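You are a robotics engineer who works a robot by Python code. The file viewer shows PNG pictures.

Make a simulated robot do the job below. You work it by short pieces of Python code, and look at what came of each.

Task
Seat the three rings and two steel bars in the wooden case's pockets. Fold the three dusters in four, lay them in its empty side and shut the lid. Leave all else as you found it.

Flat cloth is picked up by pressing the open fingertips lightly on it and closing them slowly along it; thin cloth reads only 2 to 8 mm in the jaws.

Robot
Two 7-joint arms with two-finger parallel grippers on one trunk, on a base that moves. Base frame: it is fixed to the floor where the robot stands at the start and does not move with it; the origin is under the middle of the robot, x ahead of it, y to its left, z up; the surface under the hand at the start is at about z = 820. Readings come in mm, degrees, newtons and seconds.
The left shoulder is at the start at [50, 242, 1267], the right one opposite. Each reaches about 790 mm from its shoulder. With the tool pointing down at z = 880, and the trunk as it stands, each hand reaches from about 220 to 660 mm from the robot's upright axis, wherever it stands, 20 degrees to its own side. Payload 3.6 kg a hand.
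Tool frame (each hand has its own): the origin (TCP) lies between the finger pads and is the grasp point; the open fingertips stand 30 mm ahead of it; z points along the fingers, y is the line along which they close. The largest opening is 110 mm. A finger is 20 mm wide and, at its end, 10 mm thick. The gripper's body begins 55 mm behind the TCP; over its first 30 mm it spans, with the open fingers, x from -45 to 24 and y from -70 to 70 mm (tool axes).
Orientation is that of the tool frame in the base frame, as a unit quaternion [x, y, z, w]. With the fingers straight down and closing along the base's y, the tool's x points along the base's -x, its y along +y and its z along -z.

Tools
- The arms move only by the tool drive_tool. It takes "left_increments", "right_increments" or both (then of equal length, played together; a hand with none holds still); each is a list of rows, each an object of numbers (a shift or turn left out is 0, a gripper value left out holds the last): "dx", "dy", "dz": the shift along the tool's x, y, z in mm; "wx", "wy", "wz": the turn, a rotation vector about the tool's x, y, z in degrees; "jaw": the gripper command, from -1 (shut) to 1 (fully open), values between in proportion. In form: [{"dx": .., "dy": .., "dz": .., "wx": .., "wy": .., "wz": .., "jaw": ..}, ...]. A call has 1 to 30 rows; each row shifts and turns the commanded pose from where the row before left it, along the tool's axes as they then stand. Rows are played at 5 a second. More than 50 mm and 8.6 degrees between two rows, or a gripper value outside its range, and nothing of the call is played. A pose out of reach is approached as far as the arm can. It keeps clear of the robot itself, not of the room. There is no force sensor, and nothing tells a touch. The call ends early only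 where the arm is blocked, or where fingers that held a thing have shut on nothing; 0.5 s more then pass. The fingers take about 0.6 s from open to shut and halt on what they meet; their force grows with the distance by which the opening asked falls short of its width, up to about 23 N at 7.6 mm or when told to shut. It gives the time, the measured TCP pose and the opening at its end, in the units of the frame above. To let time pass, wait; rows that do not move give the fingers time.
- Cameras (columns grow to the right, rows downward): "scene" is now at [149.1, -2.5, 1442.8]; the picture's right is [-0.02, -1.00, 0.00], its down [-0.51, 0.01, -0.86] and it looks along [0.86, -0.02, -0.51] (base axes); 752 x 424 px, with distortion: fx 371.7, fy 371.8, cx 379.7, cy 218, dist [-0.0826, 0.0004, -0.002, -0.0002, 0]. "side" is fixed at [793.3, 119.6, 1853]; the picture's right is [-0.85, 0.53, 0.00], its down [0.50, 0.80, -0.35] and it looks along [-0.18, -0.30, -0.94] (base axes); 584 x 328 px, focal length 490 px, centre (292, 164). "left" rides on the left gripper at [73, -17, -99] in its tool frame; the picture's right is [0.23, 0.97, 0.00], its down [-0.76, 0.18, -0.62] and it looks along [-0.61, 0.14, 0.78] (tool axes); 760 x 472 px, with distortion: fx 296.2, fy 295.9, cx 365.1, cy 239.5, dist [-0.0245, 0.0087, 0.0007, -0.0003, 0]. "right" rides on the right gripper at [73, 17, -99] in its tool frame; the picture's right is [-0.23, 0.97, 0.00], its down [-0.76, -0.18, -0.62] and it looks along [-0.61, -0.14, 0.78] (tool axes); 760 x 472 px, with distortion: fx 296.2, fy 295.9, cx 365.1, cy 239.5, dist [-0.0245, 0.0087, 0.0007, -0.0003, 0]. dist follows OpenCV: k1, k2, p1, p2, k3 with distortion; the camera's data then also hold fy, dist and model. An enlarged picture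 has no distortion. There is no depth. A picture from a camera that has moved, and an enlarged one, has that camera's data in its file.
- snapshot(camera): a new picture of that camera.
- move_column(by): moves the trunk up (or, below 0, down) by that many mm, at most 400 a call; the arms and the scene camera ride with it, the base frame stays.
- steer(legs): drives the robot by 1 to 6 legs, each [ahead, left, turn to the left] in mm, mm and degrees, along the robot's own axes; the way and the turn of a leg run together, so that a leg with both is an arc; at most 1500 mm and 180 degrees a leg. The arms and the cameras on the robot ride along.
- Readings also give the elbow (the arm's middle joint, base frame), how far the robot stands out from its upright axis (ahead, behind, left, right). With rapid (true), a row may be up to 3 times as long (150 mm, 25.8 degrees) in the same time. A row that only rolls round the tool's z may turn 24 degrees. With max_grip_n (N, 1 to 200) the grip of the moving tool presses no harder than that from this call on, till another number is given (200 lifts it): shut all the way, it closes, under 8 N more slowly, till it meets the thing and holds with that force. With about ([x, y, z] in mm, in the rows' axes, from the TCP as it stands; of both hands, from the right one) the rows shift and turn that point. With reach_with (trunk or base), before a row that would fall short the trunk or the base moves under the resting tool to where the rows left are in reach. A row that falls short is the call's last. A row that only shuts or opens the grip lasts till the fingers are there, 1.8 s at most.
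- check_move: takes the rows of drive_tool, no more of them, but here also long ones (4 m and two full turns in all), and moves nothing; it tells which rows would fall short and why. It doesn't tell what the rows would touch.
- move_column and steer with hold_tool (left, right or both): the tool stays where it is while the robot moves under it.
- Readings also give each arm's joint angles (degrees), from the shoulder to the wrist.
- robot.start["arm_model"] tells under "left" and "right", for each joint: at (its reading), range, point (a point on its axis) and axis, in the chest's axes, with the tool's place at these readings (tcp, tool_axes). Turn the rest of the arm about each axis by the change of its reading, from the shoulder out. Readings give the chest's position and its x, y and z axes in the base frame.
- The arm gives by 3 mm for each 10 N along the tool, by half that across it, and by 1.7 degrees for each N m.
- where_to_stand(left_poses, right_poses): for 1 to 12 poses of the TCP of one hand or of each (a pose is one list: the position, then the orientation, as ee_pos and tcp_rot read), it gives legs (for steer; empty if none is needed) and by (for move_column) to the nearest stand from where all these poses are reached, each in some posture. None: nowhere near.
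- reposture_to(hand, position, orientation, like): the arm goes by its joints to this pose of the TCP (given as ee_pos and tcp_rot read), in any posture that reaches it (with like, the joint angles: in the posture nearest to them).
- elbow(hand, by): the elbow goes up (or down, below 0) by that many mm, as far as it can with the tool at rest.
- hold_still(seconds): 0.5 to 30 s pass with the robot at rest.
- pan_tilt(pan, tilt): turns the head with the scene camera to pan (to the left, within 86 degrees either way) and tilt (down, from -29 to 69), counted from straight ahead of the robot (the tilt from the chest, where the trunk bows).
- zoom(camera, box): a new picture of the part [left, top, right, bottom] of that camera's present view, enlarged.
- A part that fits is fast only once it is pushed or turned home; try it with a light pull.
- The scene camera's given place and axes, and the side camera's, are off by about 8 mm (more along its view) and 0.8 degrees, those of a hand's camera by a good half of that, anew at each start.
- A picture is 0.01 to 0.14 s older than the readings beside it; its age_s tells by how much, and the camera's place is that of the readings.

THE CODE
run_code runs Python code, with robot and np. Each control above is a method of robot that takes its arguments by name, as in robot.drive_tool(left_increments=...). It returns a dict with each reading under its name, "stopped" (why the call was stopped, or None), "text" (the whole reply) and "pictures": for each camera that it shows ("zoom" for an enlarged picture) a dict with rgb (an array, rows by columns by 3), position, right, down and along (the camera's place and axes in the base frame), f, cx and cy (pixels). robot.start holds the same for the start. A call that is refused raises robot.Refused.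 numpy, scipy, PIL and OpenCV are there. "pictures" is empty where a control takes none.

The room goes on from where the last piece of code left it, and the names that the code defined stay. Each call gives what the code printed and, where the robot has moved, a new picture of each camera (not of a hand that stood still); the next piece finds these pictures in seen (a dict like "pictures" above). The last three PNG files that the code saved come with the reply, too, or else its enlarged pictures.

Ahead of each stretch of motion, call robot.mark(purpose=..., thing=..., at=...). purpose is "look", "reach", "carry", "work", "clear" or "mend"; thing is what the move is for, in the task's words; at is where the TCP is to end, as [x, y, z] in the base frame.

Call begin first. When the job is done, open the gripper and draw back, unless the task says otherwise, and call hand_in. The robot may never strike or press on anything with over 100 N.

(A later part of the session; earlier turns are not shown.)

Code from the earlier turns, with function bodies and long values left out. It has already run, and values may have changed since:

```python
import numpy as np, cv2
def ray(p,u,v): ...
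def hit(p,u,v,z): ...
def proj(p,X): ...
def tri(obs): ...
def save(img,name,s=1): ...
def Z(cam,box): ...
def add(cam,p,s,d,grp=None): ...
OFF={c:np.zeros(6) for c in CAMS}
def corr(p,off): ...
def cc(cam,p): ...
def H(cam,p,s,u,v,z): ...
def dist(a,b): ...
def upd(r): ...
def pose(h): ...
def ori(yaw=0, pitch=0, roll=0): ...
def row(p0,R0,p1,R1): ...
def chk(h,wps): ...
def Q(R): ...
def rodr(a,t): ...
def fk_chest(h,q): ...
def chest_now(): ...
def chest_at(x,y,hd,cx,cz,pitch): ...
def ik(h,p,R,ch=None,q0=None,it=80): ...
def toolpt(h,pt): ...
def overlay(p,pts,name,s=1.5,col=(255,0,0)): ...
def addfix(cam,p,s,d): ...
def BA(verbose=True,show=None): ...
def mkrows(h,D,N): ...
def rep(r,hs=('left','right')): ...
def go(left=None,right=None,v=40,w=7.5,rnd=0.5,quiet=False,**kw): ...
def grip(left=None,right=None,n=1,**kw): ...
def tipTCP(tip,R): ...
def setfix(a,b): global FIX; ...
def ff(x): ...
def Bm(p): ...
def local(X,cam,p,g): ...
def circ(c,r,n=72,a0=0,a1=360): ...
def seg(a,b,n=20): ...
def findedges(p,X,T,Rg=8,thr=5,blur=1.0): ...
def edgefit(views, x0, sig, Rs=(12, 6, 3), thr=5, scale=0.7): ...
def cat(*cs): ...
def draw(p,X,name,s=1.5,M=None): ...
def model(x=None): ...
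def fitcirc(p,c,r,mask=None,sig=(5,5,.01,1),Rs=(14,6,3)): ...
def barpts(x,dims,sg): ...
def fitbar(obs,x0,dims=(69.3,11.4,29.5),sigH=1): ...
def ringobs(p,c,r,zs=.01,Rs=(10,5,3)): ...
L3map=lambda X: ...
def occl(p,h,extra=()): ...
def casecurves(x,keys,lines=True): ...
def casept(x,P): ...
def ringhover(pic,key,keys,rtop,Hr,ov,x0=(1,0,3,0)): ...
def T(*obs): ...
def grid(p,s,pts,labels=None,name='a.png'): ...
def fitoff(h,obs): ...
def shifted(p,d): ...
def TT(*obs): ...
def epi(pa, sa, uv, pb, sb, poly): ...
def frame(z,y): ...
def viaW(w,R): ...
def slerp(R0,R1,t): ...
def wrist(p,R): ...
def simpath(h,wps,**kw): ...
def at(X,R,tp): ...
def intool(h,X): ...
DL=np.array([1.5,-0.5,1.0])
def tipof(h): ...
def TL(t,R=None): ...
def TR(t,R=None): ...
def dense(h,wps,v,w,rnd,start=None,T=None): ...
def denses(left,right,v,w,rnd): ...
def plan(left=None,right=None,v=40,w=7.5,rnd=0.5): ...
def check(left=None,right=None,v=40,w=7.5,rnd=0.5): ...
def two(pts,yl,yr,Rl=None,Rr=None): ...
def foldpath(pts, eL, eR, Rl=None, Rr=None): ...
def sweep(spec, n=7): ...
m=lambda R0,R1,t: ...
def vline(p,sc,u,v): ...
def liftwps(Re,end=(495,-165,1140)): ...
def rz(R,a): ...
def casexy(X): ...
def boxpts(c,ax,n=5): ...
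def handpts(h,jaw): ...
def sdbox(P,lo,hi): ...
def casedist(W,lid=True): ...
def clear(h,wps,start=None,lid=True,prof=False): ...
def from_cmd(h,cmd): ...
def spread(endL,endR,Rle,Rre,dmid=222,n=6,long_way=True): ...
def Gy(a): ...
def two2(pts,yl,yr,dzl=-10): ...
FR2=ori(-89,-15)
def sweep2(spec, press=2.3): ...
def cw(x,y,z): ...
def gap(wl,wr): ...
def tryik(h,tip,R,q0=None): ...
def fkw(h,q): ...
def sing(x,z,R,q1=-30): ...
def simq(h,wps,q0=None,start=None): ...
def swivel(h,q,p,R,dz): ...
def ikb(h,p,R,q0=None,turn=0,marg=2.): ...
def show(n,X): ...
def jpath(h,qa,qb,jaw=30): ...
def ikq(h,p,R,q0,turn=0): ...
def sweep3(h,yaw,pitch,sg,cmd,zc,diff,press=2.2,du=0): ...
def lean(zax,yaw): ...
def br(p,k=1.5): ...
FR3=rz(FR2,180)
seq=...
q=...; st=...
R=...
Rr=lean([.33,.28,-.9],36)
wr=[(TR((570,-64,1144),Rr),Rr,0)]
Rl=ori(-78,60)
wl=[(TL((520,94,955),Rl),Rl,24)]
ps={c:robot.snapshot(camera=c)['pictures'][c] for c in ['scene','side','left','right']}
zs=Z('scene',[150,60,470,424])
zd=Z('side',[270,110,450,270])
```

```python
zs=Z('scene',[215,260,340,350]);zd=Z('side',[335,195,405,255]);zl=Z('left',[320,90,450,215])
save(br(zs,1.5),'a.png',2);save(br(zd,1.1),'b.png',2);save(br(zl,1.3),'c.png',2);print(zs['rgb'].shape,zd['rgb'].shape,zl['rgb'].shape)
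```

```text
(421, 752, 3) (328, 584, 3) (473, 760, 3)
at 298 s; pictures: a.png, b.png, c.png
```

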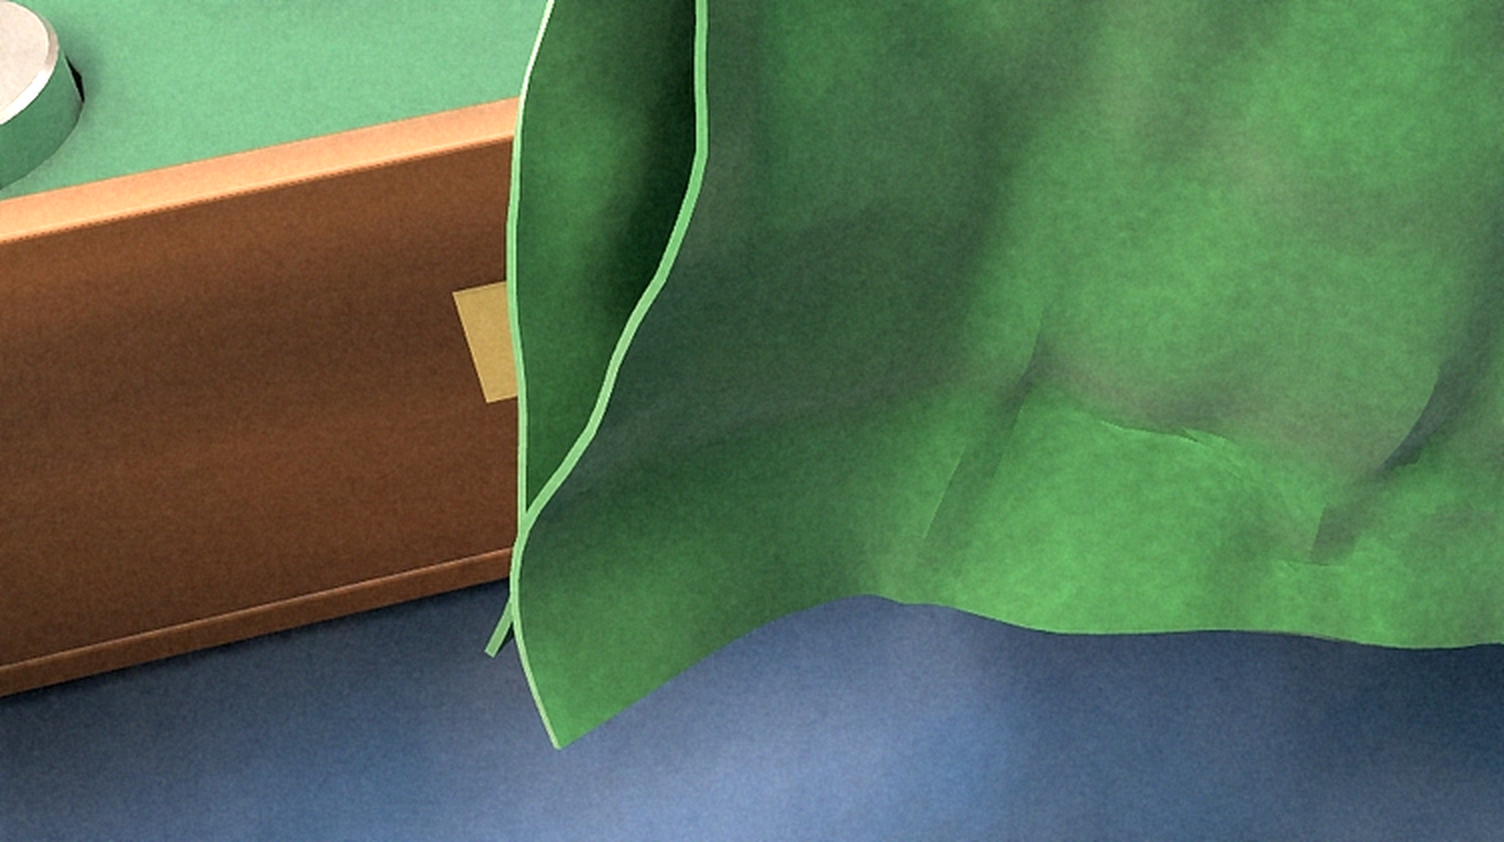

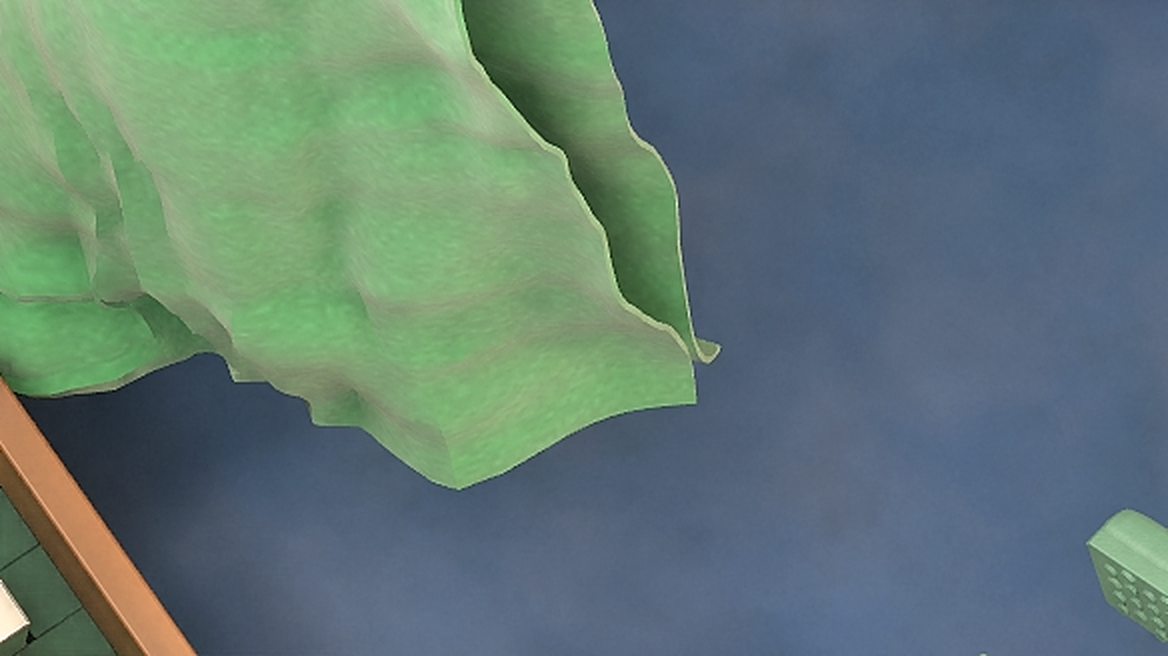

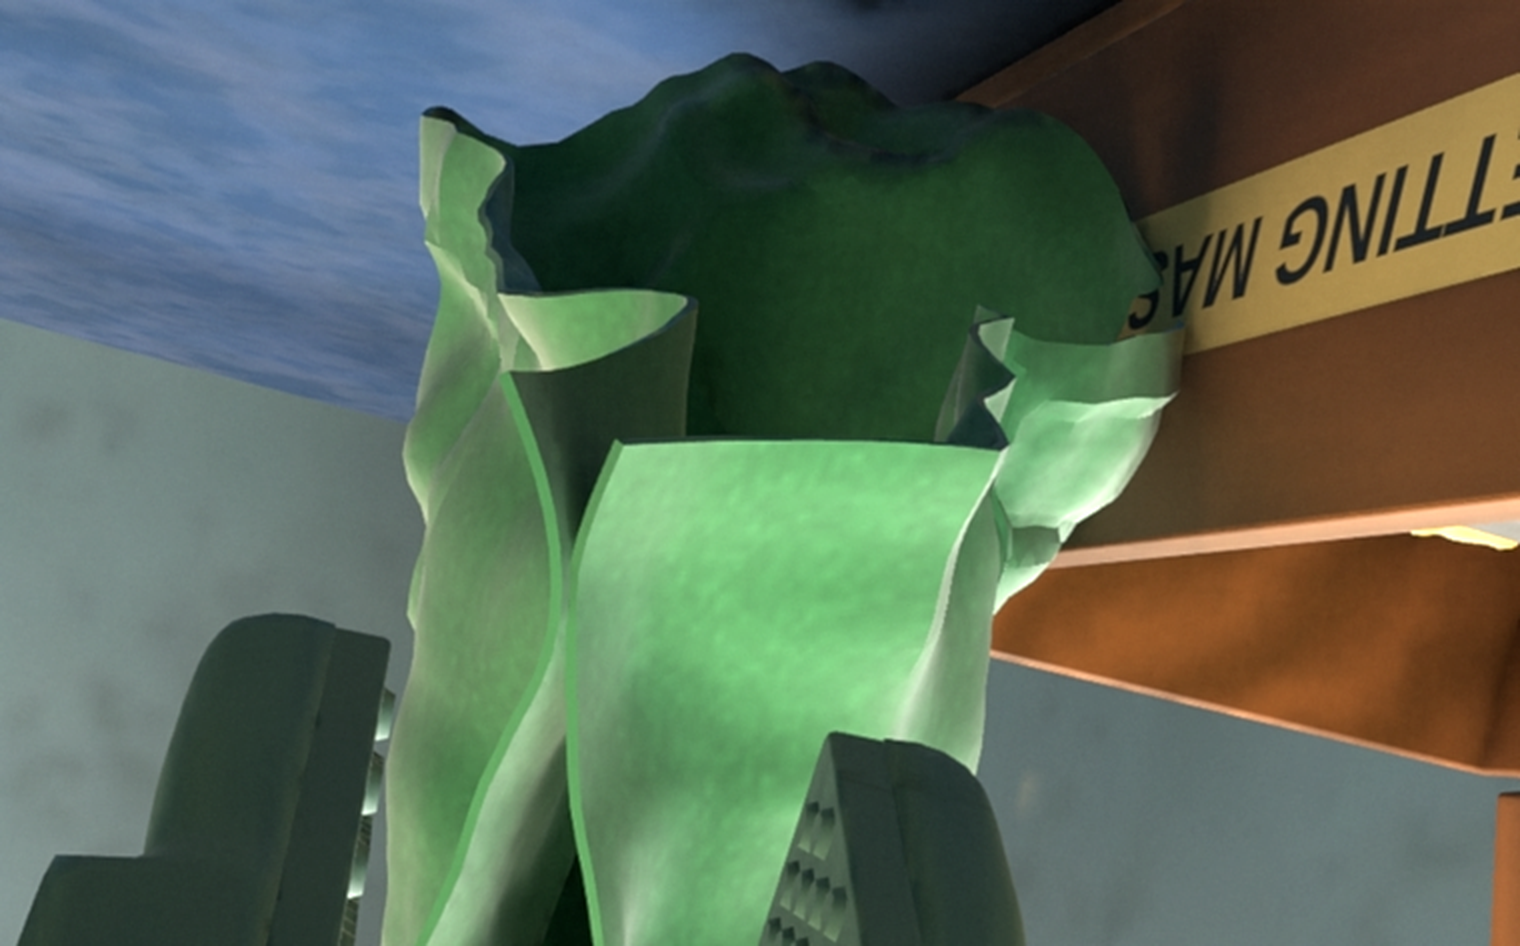

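```python
print('A',TT((zs,2,490,654),(zd,2,695,403),(zl,2,619,442)),TT((zd,2,695,403),(zl,2,619,442)),TT((zs,2,490,654),(zl,2,619,442)))
print('B',TT((zs,2,559,746),(zd,2,719,347),(zl,2,507,374)),TT((zd,2,719,347),(zl,2,507,374)),TT((zs,2,559,746),(zl,2,507,374)))
print('A bend',TT((zd,2,459,488),(zl,2,1005,448)))
Aup=[(619,442),(590,510),(574,560),(570,650),(574,780),(585,870),(596,945)]
Bup=[(507,374),(535,450),(553,520),(555,620),(540,680),(490,780),(460,870),(428,942)]
sA=[(490,654),(512,610),(523,520),(520,400),(511,280),(516,150),(527,70),(550,0)]
sB=[(559,746),(530,670),(514,600),(524,520),(590,430),(620,350),(665,270),(700,160),(700,0)]
for uv in Aup[1:]: print('Aup',epi(zl,2,uv,zs,2,sA))
for uv in Bup[1:]: print('Bup',epi(zl,2,uv,zs,2,sB))
dA=[(695,403),(640,410),(590,425),(520,465),(459,488)]
for uv in [(700,441),(800,441),(900,443)]: print('Abot',epi(zl,2,uv,zd,2,dA))
sBb=[(559,746),(660,680),(770,620),(860,595),(920,603),(1040,632)]
for uv in [(570,368),(630,345),(693,303),(600,292)]: print('Bbot',epi(zl,2,uv,zs,2,sBb))
print('fingers',TT((zd,2,1088,543),(zl,2,389,638)),toolpt('left',[10,-12.6,30]),toolpt('left',[-10,-12.6,30]),toolpt('left',[10,12.6,30]))
print(proj(zl,[toolpt('left',[10,-12.6,30]),toolpt('left',[10,12.6,30])])*2,proj(zd,[toolpt('left',[-10,-12.6,30])-DL,toolpt('left',[10,-12.6,30])-DL])*2)
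```

```text
A (array([536.6,  31.9, 920.6]), [2.6, 3.9, 3.0]) (array([537.4,  33.6, 922.6]), [2.9, 2.9]) (array([534.4,  30.1, 922.1]), [1.4, 1.4])
B (array([526.3,  25.8, 916.5]), [2.4, 3.5, 2.7]) (array([527.1,  27.4, 918.3]), [2.6, 2.6]) (array([524.3,  24.1, 917.9]), [1.3, 1.3])
A bend (array([580.1,  23. , 911.7]), [1.8, 1.8])
Aup (array([535.3,  25.8, 929. ]), np.float64(0.03), (515, 583))
Aup (array([535.1,  24.5, 933.7]), np.float64(0.04), (519, 552))
Aup (array([537.1,  22.5, 941.9]), np.float64(0.01), (522, 481))
Aup (array([540.7,  20.5, 954.1]), np.float64(0.0), (518, 369))
Aup (array([544.1,  19.3, 962.6]), np.float64(0.04), (511, 284))
Aup (array([547.4,  17.6, 970. ]), np.float64(0.08), (514, 205))
Bup (array([529. ,  25.5, 924.9]), np.float64(0.04), (527, 657))
Bup (array([532. ,  25.6, 930.7]), np.float64(0.06), (514, 599))
Bup (array([535.1,  22.3, 939.4]), np.float64(0.02), (530, 512))
Bup (array([536.2,  17.2, 945. ]), np.float64(0.02), (571, 456))
Bup (array([534.6,  11.8, 955.7]), np.float64(0.05), (606, 387))
Bup (array([534.9,   6.2, 965.5]), np.float64(0.03), (645, 305))
Bup (array([534. ,   2.1, 973.9]), np.float64(0.01), (673, 244))
Abot (array([542.1,  33.5, 921.5]), np.float64(0.0), (682, 405))
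Abot (array([553.9,  28.5, 918.1]), np.float64(0.02), (608, 420))
Abot (array([564.9,  26.9, 915.5]), np.float64(0.02), (550, 448))
Bbot (array([537. ,   2.9, 912.3]), np.float64(0.26), (770, 620))
Bbot (array([541.8,   3.6, 907.9]), np.float64(2.38), (770, 620))
Bbot (array([547.1,   4.4, 901.9]), np.float64(3.24), (770, 620))
Bbot (array([543.3, -13.1, 900.5]), np.float64(0.01), (930, 605))
fingers (array([504.5,  91.8, 948.8]), [0.5, 0.5]) [508.2  96.2 947.2] [510.4  86.5 964.5] [532.9 101.5 947.1]
[[474.3 622. ]
 [860.3 704.9]] [[1072.   512.8]
 [1092.9  575. ]]
at 298 s; pictures: none, as the robot has not moved
```

```python
for yaw in(-25,-35,-45,-55):
  for pit in (35,45,55):
    R=ori(yaw,pit);w=[(TL((530,25,985),R),R,24),(TL((548,20,916),R),R,24)]
    o1=simq('left',w[:1]);o=simq('left',w);print(yaw,pit,o1[-1].round().astype(int),o[-1].round().astype(int),o[:,7].max().round(1))
zs2=Z('scene',[225,160,330,300]);zd2=Z('side',[335,170,405,240]);zl2=Z('left',[300,190,440,330])
save(br(zs2,1.5),'a.png',2);save(br(zd2,1.1),'b.png',2);save(br(zl2,1.3),'c.png',2)
```

```text
-25 35 [ 141   31  -97  132  109  -85  107    0  434  364 1205] [ 131   29 -103  132   93  -84  111    0  462  354 1161] 0.0
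-25 45 [ 157   28 -114  140   90  -67  117    0  391  353 1264] [ 143   25 -118  139   74  -73  126    0  443  337 1211] 11.4
-25 55 [ 168   19 -127  142   70  -57  135   17  356  311 1307] [ 159    8 -136  142   49  -64  157   12  401  255 1284] 31.4
-35 35 [ 138   35  -96  132  108  -80   92    0  432  386 1189] [ 128   34 -101  132   92  -78   95    0  457  377 1144] 0.0
-35 45 [ 138   38  -98  140   91  -76  101    0  426  399 1183] [ 126   36 -103  139   74  -77  105    0  454  391 1130] 4.0
-35 55 [ 168   26 -132  142   59  -44  123   20  354  347 1296] [ 152   22 -135  142   41  -57  138   13  419  327 1247] 24.2
-45 35 [ 135   39  -94  131  109  -75   76    0  429  403 1173] [ 125   38  -99  131   93  -72   78    0  451  396 1130] 0.0
-45 45 [ 129   44  -91  139   93  -73   83    0  427  424 1143] [ 118   42  -96  138   76  -71   84    0  445  418 1094] 0.0
-45 55 [ 155   40 -123  142   63  -44   98   14  379  414 1231] [ 138   39 -124  142   44  -52  107    5  428  407 1169] 13.9
-55 35 [ 133   42  -93  129  112  -71   59    0  427  415 1160] [ 123   41  -97  129   97  -67   60    0  446  410 1118] 0.0
-55 45 [ 127   47  -90  136   97  -65   63    0  418  440 1129] [ 116   46  -94  135   81  -61   64    0  434  435 1084] 0.0
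-55 55 [ 118   53  -86  142   81  -59   67    0  409  460 1093] [ 106   51  -90  140   64  -56   66    0  418  455 1046] 0.0
at 298 s; pictures: a.png, b.png, c.png
```

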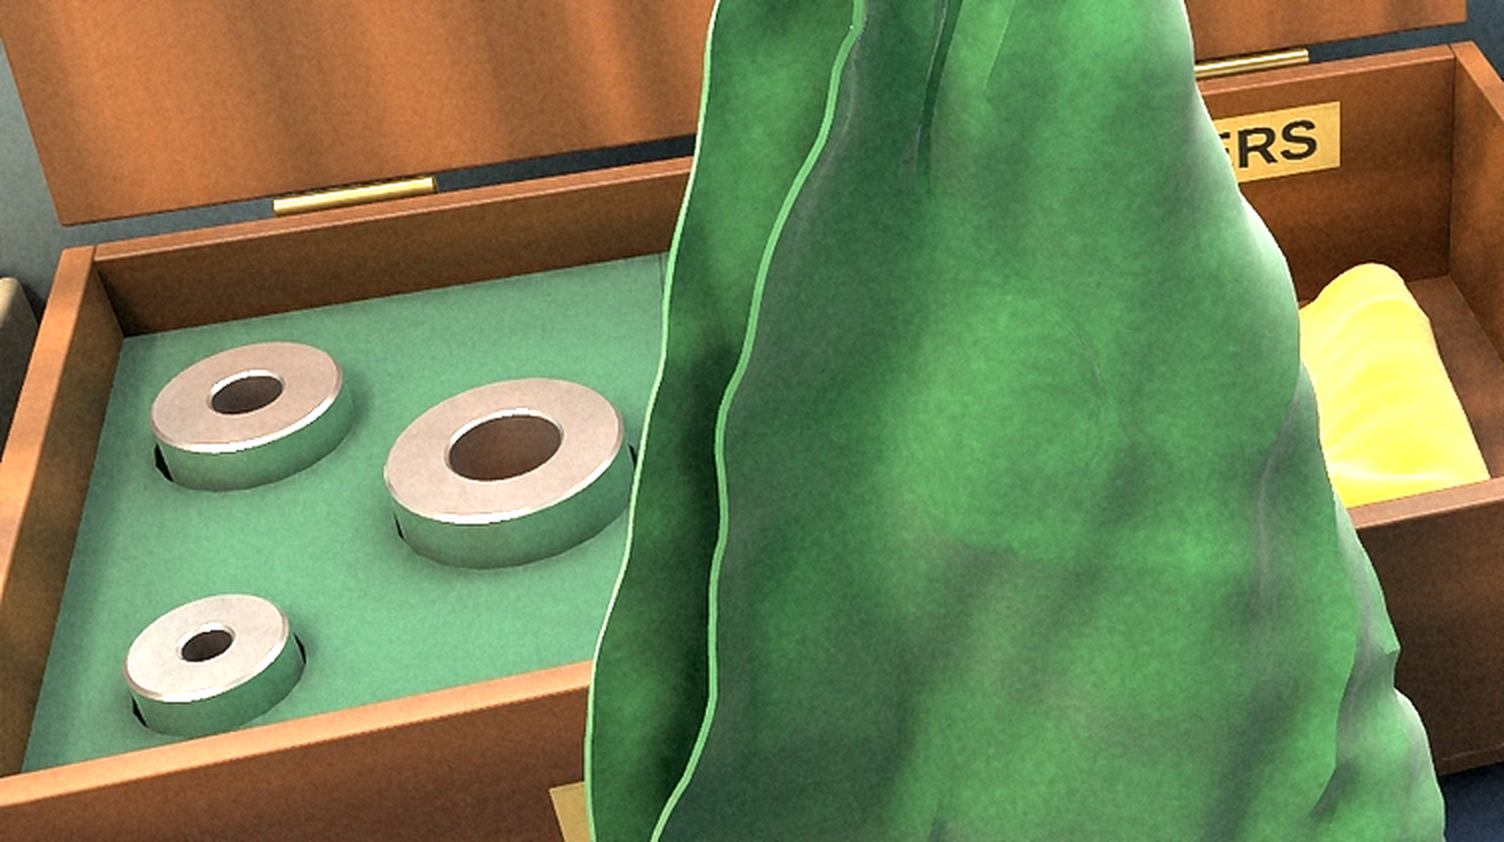

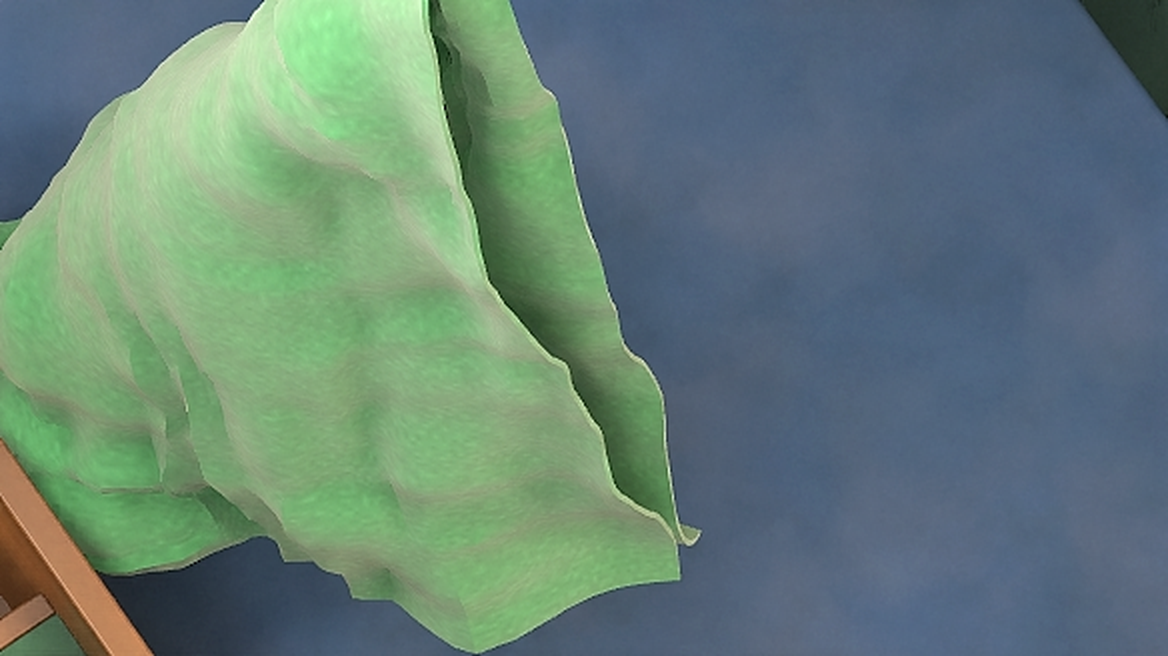

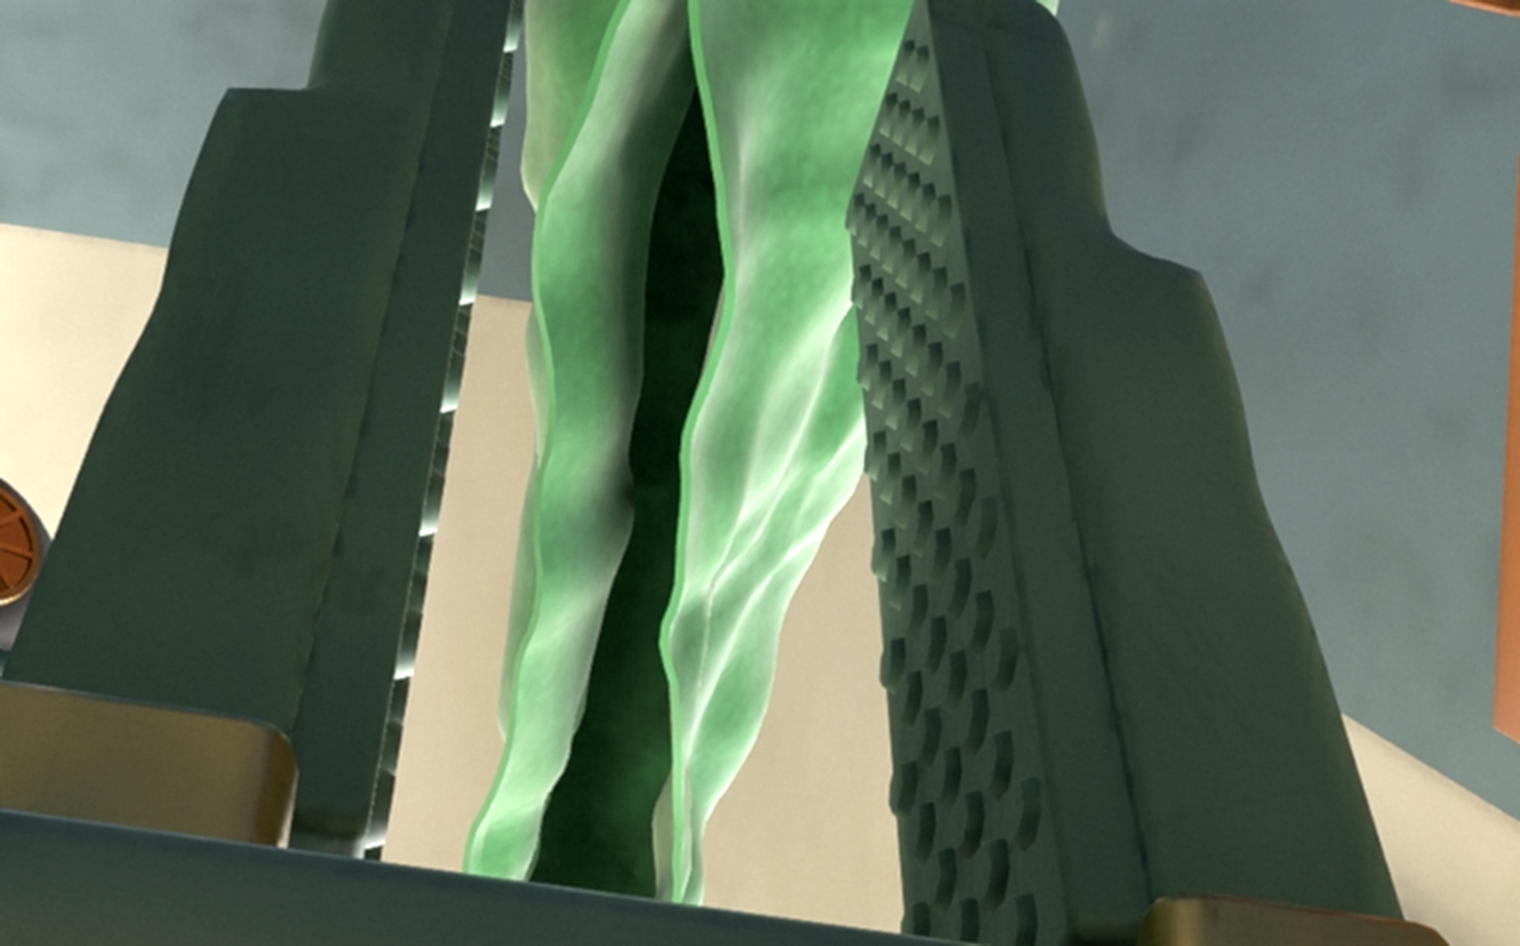

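```python
lA=[(692,0),(700,80),(718,170),(729,270),(722,330),(700,400),(686,440),(680,580),(665,630),(674,700),(678,900)]
lB=[(625,0),(590,100),(545,195),(537,280),(548,380),(541,480),(535,600),(515,690),(505,770),(475,830)]
sA2=[(712,0),(700,130),(675,250),(662,370),(640,460),(625,570),(600,650),(588,740),(590,840)]
sB2=[(856,25),(835,80),(822,140),(790,200),(762,270),(745,360),(722,415),(723,520),(712,590),(712,710),(690,780),(655,840)]
dA2=[(680,578),(675,535),(660,515),(618,490),(603,432),(575,392),(566,364),(550,355),(490,283),(475,225),(445,130),(430,20)]
dB2=[(700,533),(690,543),(678,525),(668,450),(662,395),(640,358),(626,348),(610,290),(585,215),(555,98),(540,85),(513,0)]
EA=[];EB=[]
for uv in lA[1:8]:
    a=epi(zl2,2,uv,zs2,2,sA2);b=epi(zl2,2,uv,zd2,2,dA2);print('A',a[0].round(1),a[1],b[0].round(1),b[1])
for uv in lB[1:8]:
    a=epi(zl2,2,uv,zs2,2,sB2);b=epi(zl2,2,uv,zd2,2,dB2);print('B',a[0].round(1),a[1],b[0].round(1),b[1])
print(OFF)
```

```text
A [543.   19.6 960.3] 0.05 [546.9   7.8 960.5] 0.01
A [548.   17.5 970. ] 0.03 [550.3  10.7 970.4] 0.04
A [553.3  13.2 981.7] 0.07 [553.5  12.5 981.7] 0.02
A [555.3   9.4 989.4] 0.06 [554.7  11.2 989.1] 0.03
A [555.6   6.  998.9] 0.03 [556.9   2.5 999.5] 0.02
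A [ 555.4    4.4 1004.4] 0.08 [ 557.5   -1.2 1005.6] 0.02
A [ 561.5   -3.8 1024.7] 0.11 [ 565.7  -15.2 1027.9] 0.01
B [534.7   5.8 965.3] 0.02 [534.1   8.  965.3] 0.05
B [532.9   0.4 977.7] 0.04 [535.3  -9.2 978.6] 0.01
B [534.8  -3.  988.6] 0.11 [537.1 -11.8 989.7] 0.01
B [ 539.3   -5.5 1001.2] 0.03 [ 540.6  -10.3 1002.1] 0.02
B [ 541.9   -9.3 1014.9] 0.11 [ 543.1  -13.3 1015.9] 0.01
B [ 546.   -15.2 1032.8] 0.01 [ 546.4  -16.6 1033.2] 0.02
B [ 547.2  -20.4 1047.4] 0.03 [ 547.9  -22.8 1048.3] 0.07
{'scene': array([ 1.9, -1.9, -4.1,  0.8, -0.1, -0.5]), 'side': array([  0. ,  -0.7, -14.5,   0.5,  -0.2,  -0. ]), 'left': array([ 3.4, -1.9,  9.9,  0.1, -0.1,  0.1]), 'right': array([ -3.3,  -0.2, -10.2,  -0.1,  -0.2,   0.8])}
at 298 s; pictures: none, as the robot has not moved
```

```python
U=np.array([np.cos(np.radians(-42)),np.sin(np.radians(-42)),0]);V=np.array([-U[1],U[0],0])
uvz=lambda X:np.array([X@U,X@V,X[2]]).round(1)
Wp=lambda u,v,z:u*U+v*V+[0,0,z]
czl,czs,czd=cc('left',zl),cc('scene',zs),cc('side',zd);czl2,czs2=cc('left',zl2),cc('scene',zs2)
a=TT((czs,2,490,654),(czd,2,695,403),(czl,2,619,442));print('A',uvz(a[0]),a)
b=TT((czs,2,559,746),(czd,2,719,347),(czl,2,507,374));print('B',uvz(b[0]),b)
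print('A',[uvz(epi(czl,2,uv,czs,2,sA)[0]).tolist() for uv in Aup[1:]],[uvz(epi(czl2,2,uv,czs2,2,sA2)[0]).tolist() for uv in lA[2:7]])
print('B',[uvz(epi(czl,2,uv,czs,2,sB)[0]).tolist() for uv in Bup[1:]],[uvz(epi(czl2,2,uv,czs2,2,sB2)[0]).tolist() for uv in lB[2:6]])
print(proj(czl,[toolpt('left',[10,-13.6,30])-DL,toolpt('left',[10,13.6,30])-DL])*2)
RA=ori(-42,43);zt=RA.apply([0,0,1]);ent=Wp(412,389,975)
wl=[(TL(ent-62*zt,RA),RA,28),(TL(ent-36*zt,RA),RA,28,14)]
print(simq('left',wl)[::8].round());clear('left',wl);gap(wl,None);check(wl,None,v=30,w=7)
```

```text
A [380.8 381.2 922.6] (array([538.1,  28.5, 922.6]), [0.5, 0.8, 1.2])
B [377.3 369.7 918.4] (array([527.8,  22.3, 918.4]), [0.5, 1.4, 1.7])
A [[383.9, 379.1, 928.4], [384.5, 378.0, 933.0], [387.4, 377.7, 940.9], [391.3, 378.6, 952.6], [394.4, 380.0, 960.9], [397.4, 381.1, 967.9]] [[397.7, 381.4, 967.9], [403.5, 382.1, 979.0], [406.6, 381.2, 986.3], [409.8, 378.5, 995.6], [410.9, 377.1, 1000.9]]
B [[380.1, 374.4, 924.4], [382.1, 376.5, 930.0], [385.5, 376.7, 938.6], [388.4, 374.5, 944.0], [391.8, 368.9, 954.2], [394.7, 365.6, 963.5], [397.2, 361.7, 971.6]] [[398.0, 359.5, 975.3], [402.5, 357.6, 985.8], [407.1, 358.8, 998.0], [411.2, 357.9, 1011.2]]
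[[372.  594.2]
 [826.3 690.7]]
[[ 103.   72.  -82.  133.  125.  -43.  -15.    0.  324.  522. 1046.]
 [ 109.   70.  -84.  136.  114.  -44.    4.    0.  335.  517. 1058.]
 [ 120.   62.  -87.  139.  100.  -56.   44.    0.  370.  493. 1093.]
 [ 132.   50.  -89.  137.  102.  -71.   72.    0.  403.  449. 1147.]
 [ 134.   43.  -92.  134.  101.  -74.   80.    0.  419.  423. 1164.]]
left clearance [case, table] {'cam': [170.4, 109.8], 'body': [108.3, 155.0], 'wrist': [172.1, 173.0], 'fingers': [99.4, 125.6]}
hand gap 108.2
10 rows: every row is in reach
at 298 s; pictures: scene, side
```

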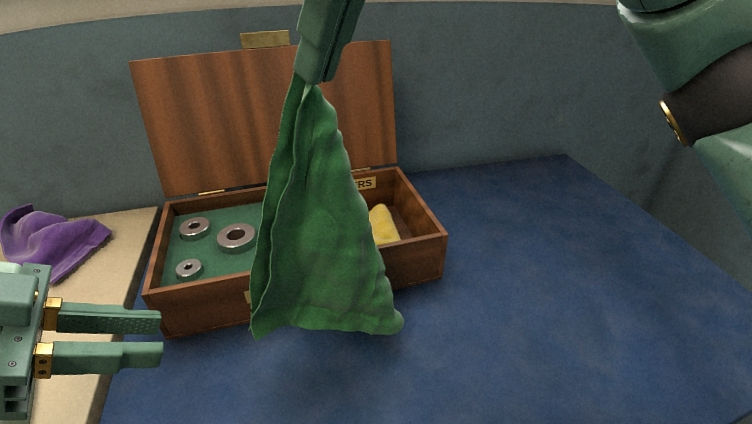

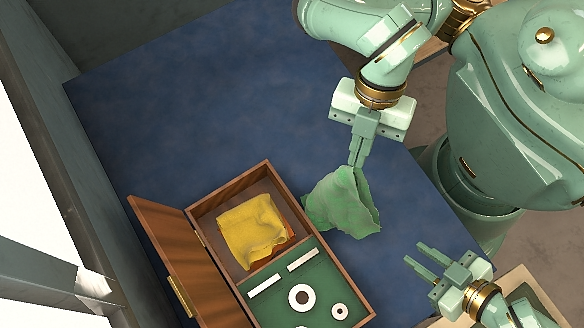

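```python
wl=[(TL(Wp(366,394,995),RA),RA,28),(TL(Wp(389,389,990),RA),RA,28,14)]
robot.mark(purpose='reach',thing='free corner of the green duster',at=[float(v) for v in TL(Wp(397,390,917),RA)])
r=go(wl,None,v=30,w=7)
zs=Z('scene',[190,200,330,350]);zd=Z('side',[335,180,425,255]);zl=Z('left',[290,90,470,270])
save(br(zs,1.5),'a.png',2);save(br(zd,1.1),'b.png',2);save(br(zl,1.3),'c.png',2);print(uvz(tipof('left')))
```

```text
t=299.9 stopped=None
 left [ 535.3   41.7 1012.9] zaxis [0.505, -0.456, -0.733] yaxis [0.672, 0.741, 0.001] w=28.1 q=[131, 42, -92, 134, 97, -74, 81] el=[427, 418, 1154]
[388.9 388.5 989.9]
at 300 s; pictures: scene, left, side, a.png, b.png, c.png
```

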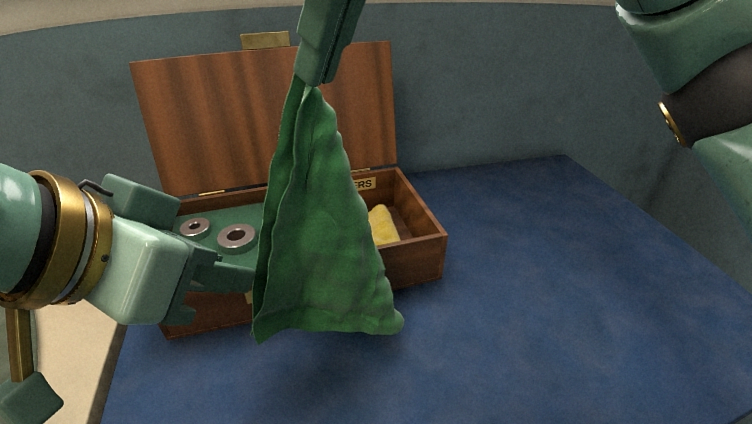

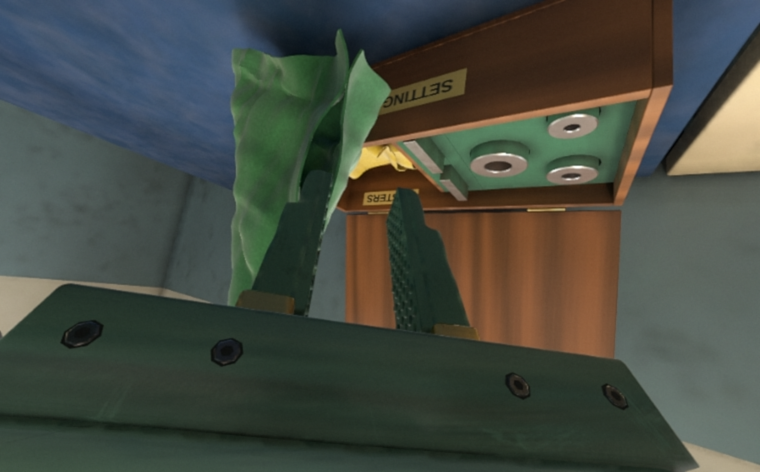

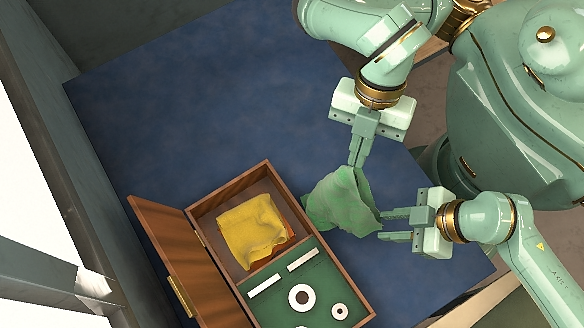

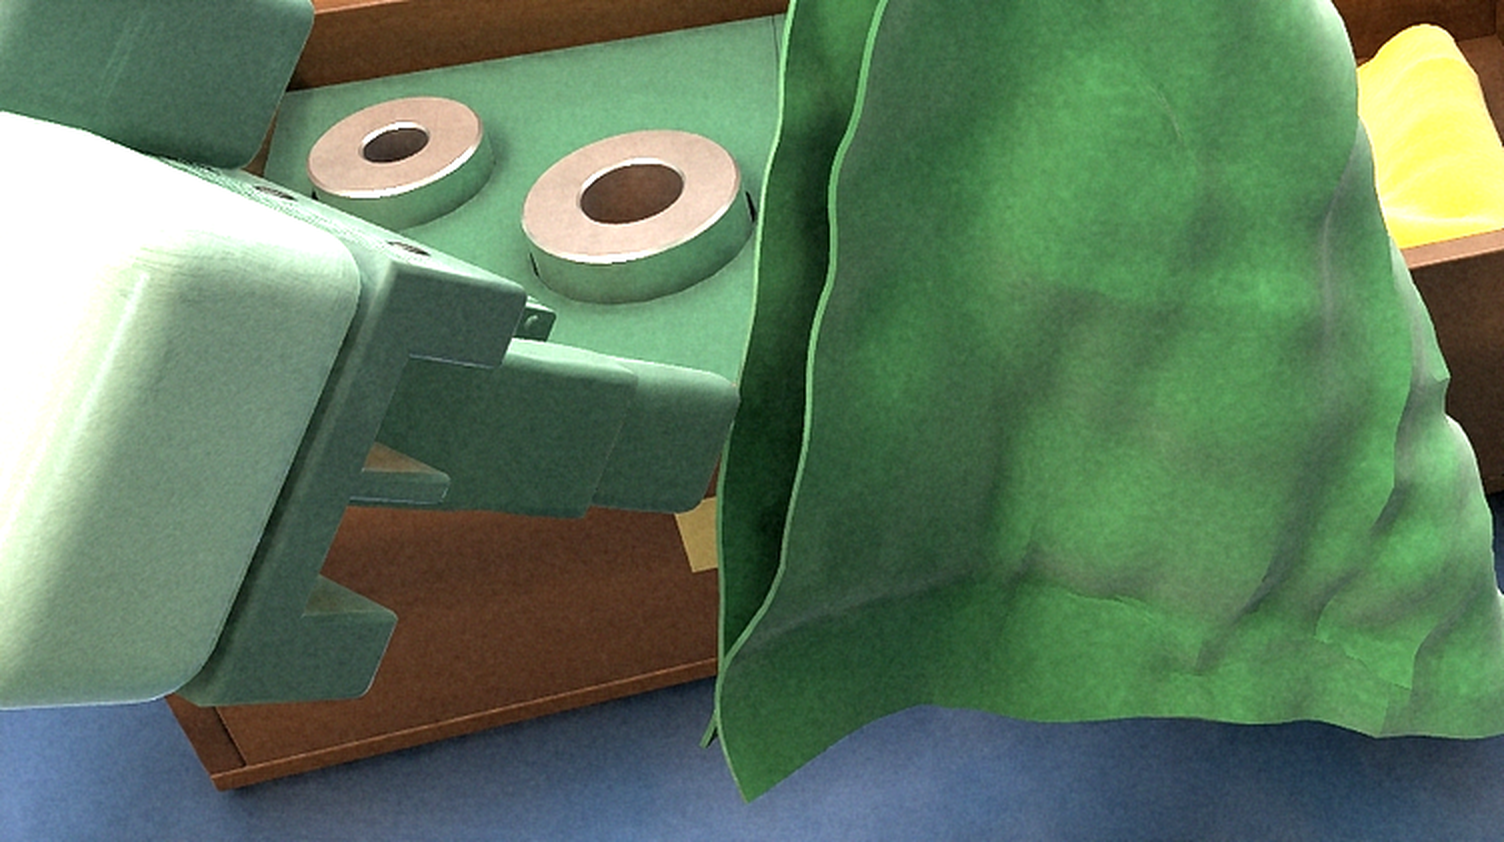

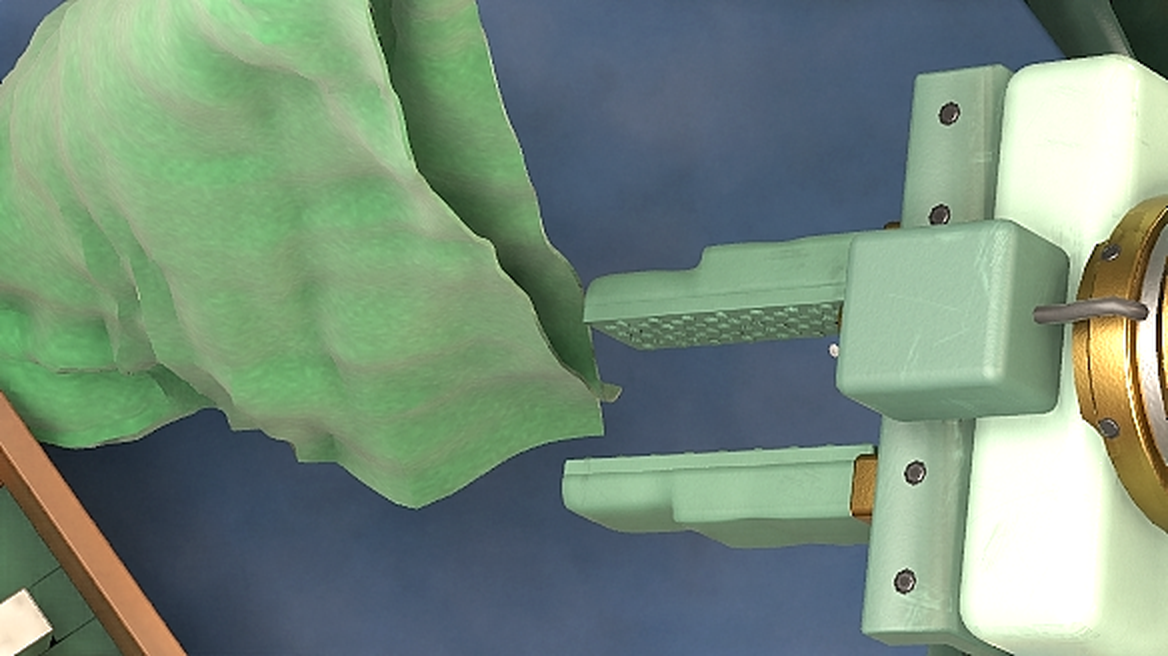

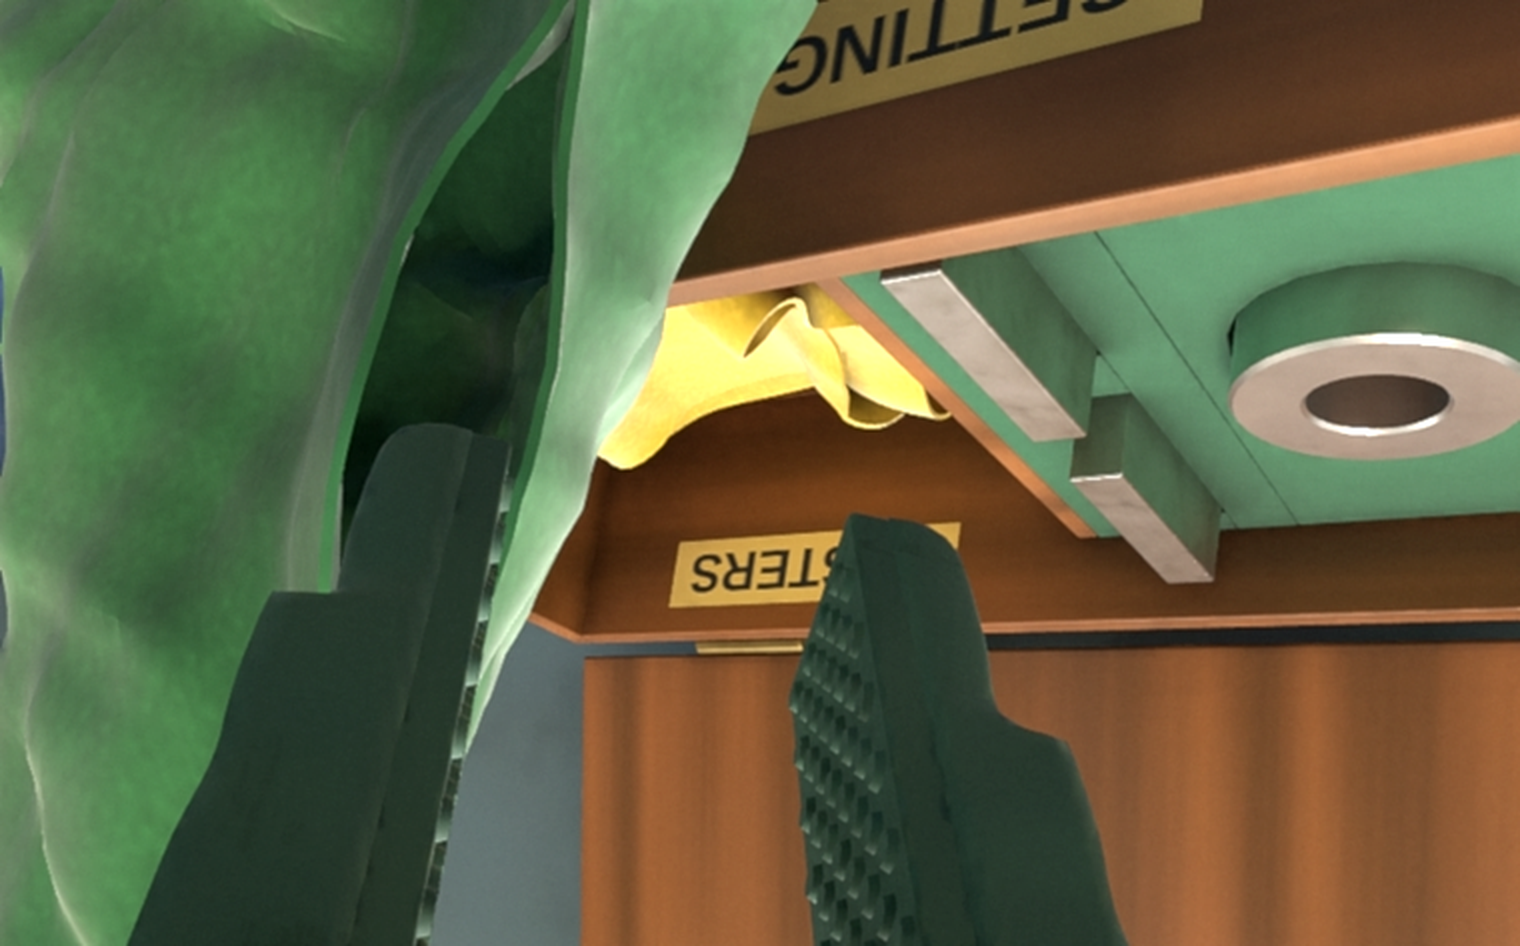

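```python
zl3=Z('left',[290,10,430,150]);save(br(zl3,1.3),'c.png',2)
czl,czs,czd=cc('left',zl),cc('scene',zs),cc('side',zd)
a=TT((czs,2,703,744),(czd,2,603,434));print('A',uvz(a[0]),a)
b=TT((czs,2,748,801),(czd,2,621,390));print('B',uvz(b[0]),b)
sA=[(703,744),(718,700),(722,600),(724,480),(745,360),(760,230),(780,100),(792,0)]
sB=[(748,801),(725,740),(720,690),(740,645),(775,590),(800,470),(812,350),(833,265),(833,180),(860,90),(882,0)]
print('A',[uvz(epi(czl,2,uv,czs,2,sA)[0]).tolist() for uv in [(580,5),(565,110),(560,240),(550,380),(525,470),(505,580)]])
print('B',[uvz(epi(czl,2,uv,czs,2,sB)[0]).tolist() for uv in [(555,5),(500,85),(440,170),(400,250),(365,360),(338,450),(328,570)]])
print('pad corner',uvz(TT((czd,2,586,322),(czs,2,738,388))[0]),uvz(toolpt('left',[-10,-14,30])-DL),uvz(TT((czd,2,641,349),(czl,2,510,443))[0]),uvz(toolpt('left',[10,-14,30])-DL))
```

```text
A [377.2 375.7 924.1] (array([531.7,  26.8, 924.1]), [0.2, 0.2])
B [373.8 363.8 920. ] (array([521.2,  20.3, 920. ]), [0.2, 0.2])
A [[384.5, 373.1, 944.1], [387.6, 373.4, 952.3], [392.4, 375.0, 962.2], [398.1, 376.4, 973.3], [401.5, 375.6, 981.4], [406.5, 375.5, 991.0]]
B [[386.8, 370.9, 943.0], [389.7, 367.2, 950.2], [391.3, 363.3, 958.7], [392.5, 361.0, 966.6], [395.7, 359.5, 976.2], [398.1, 358.4, 984.2], [403.1, 359.0, 994.3]]
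pad corner [395.2 369.6 994.4] [396.1 374.5 996.7] [380.  373.5 987.2] [381.5 374.5 983.1]
at 300 s; pictures: c.png
```

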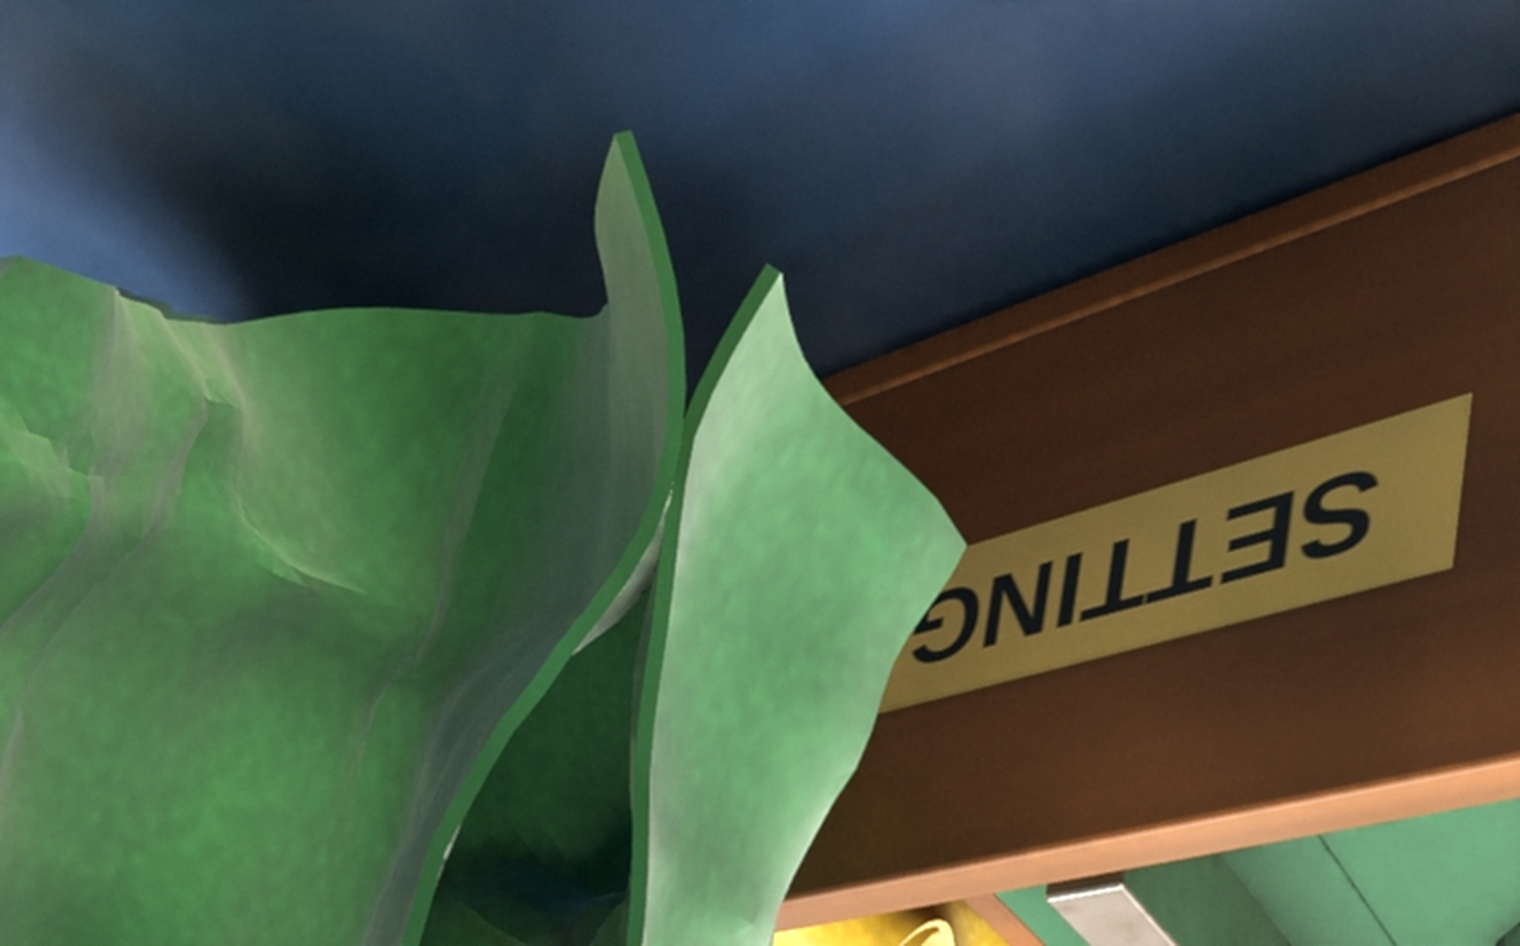

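```python
wl=[(TL(Wp(398,386.2,986),RA),RA,28,8),(TL(Wp(413,386.2,977),RA),RA,28,8),(TL(Wp(401,385.5,945),RA),RA,28,10),(TL(Wp(395,386,923),RA),RA,28,8)]
print(simq('left',wl)[::13].round());ok=clear('left',wl)
if ok>10:
    r=go(wl,None,v=10,w=7)
    zs=Z('scene',[190,250,330,390]);zd=Z('side',[335,185,425,260]);zl=Z('left',[290,130,450,290])
    save(br(zs,1.5),'a.png',2);save(br(zd,1.1),'b.png',2);save(br(zl,1.5),'c.png',2);print(uvz(tipof('left')))
```

```text
[[ 131.   42.  -92.  134.   97.  -74.   81.    0.  427.  418. 1153.]
 [ 129.   39.  -93.  131.   93.  -73.   82.    0.  440.  403. 1147.]
 [ 124.   40.  -96.  135.   86.  -73.   85.    0.  445.  407. 1127.]
 [ 121.   41.  -97.  137.   80.  -73.   87.    0.  446.  411. 1112.]]
left clearance [case, table] {'cam': [195.1, 126.9], 'body': [116.2, 147.6], 'wrist': [179.7, 183.6], 'fingers': [65.1, 95.7]}
t=302.5 stopped=None
 left [538.4  35.1 946.6] zaxis [0.508, -0.454, -0.732] yaxis [0.668, 0.744, 0.002] w=28.1 q=[122, 40, -98, 137, 80, -72, 88] el=[446, 409, 1116]
[395.6 385.8 923.6]
at 303 s; pictures: scene, left, side, a.png, b.png, c.png
```

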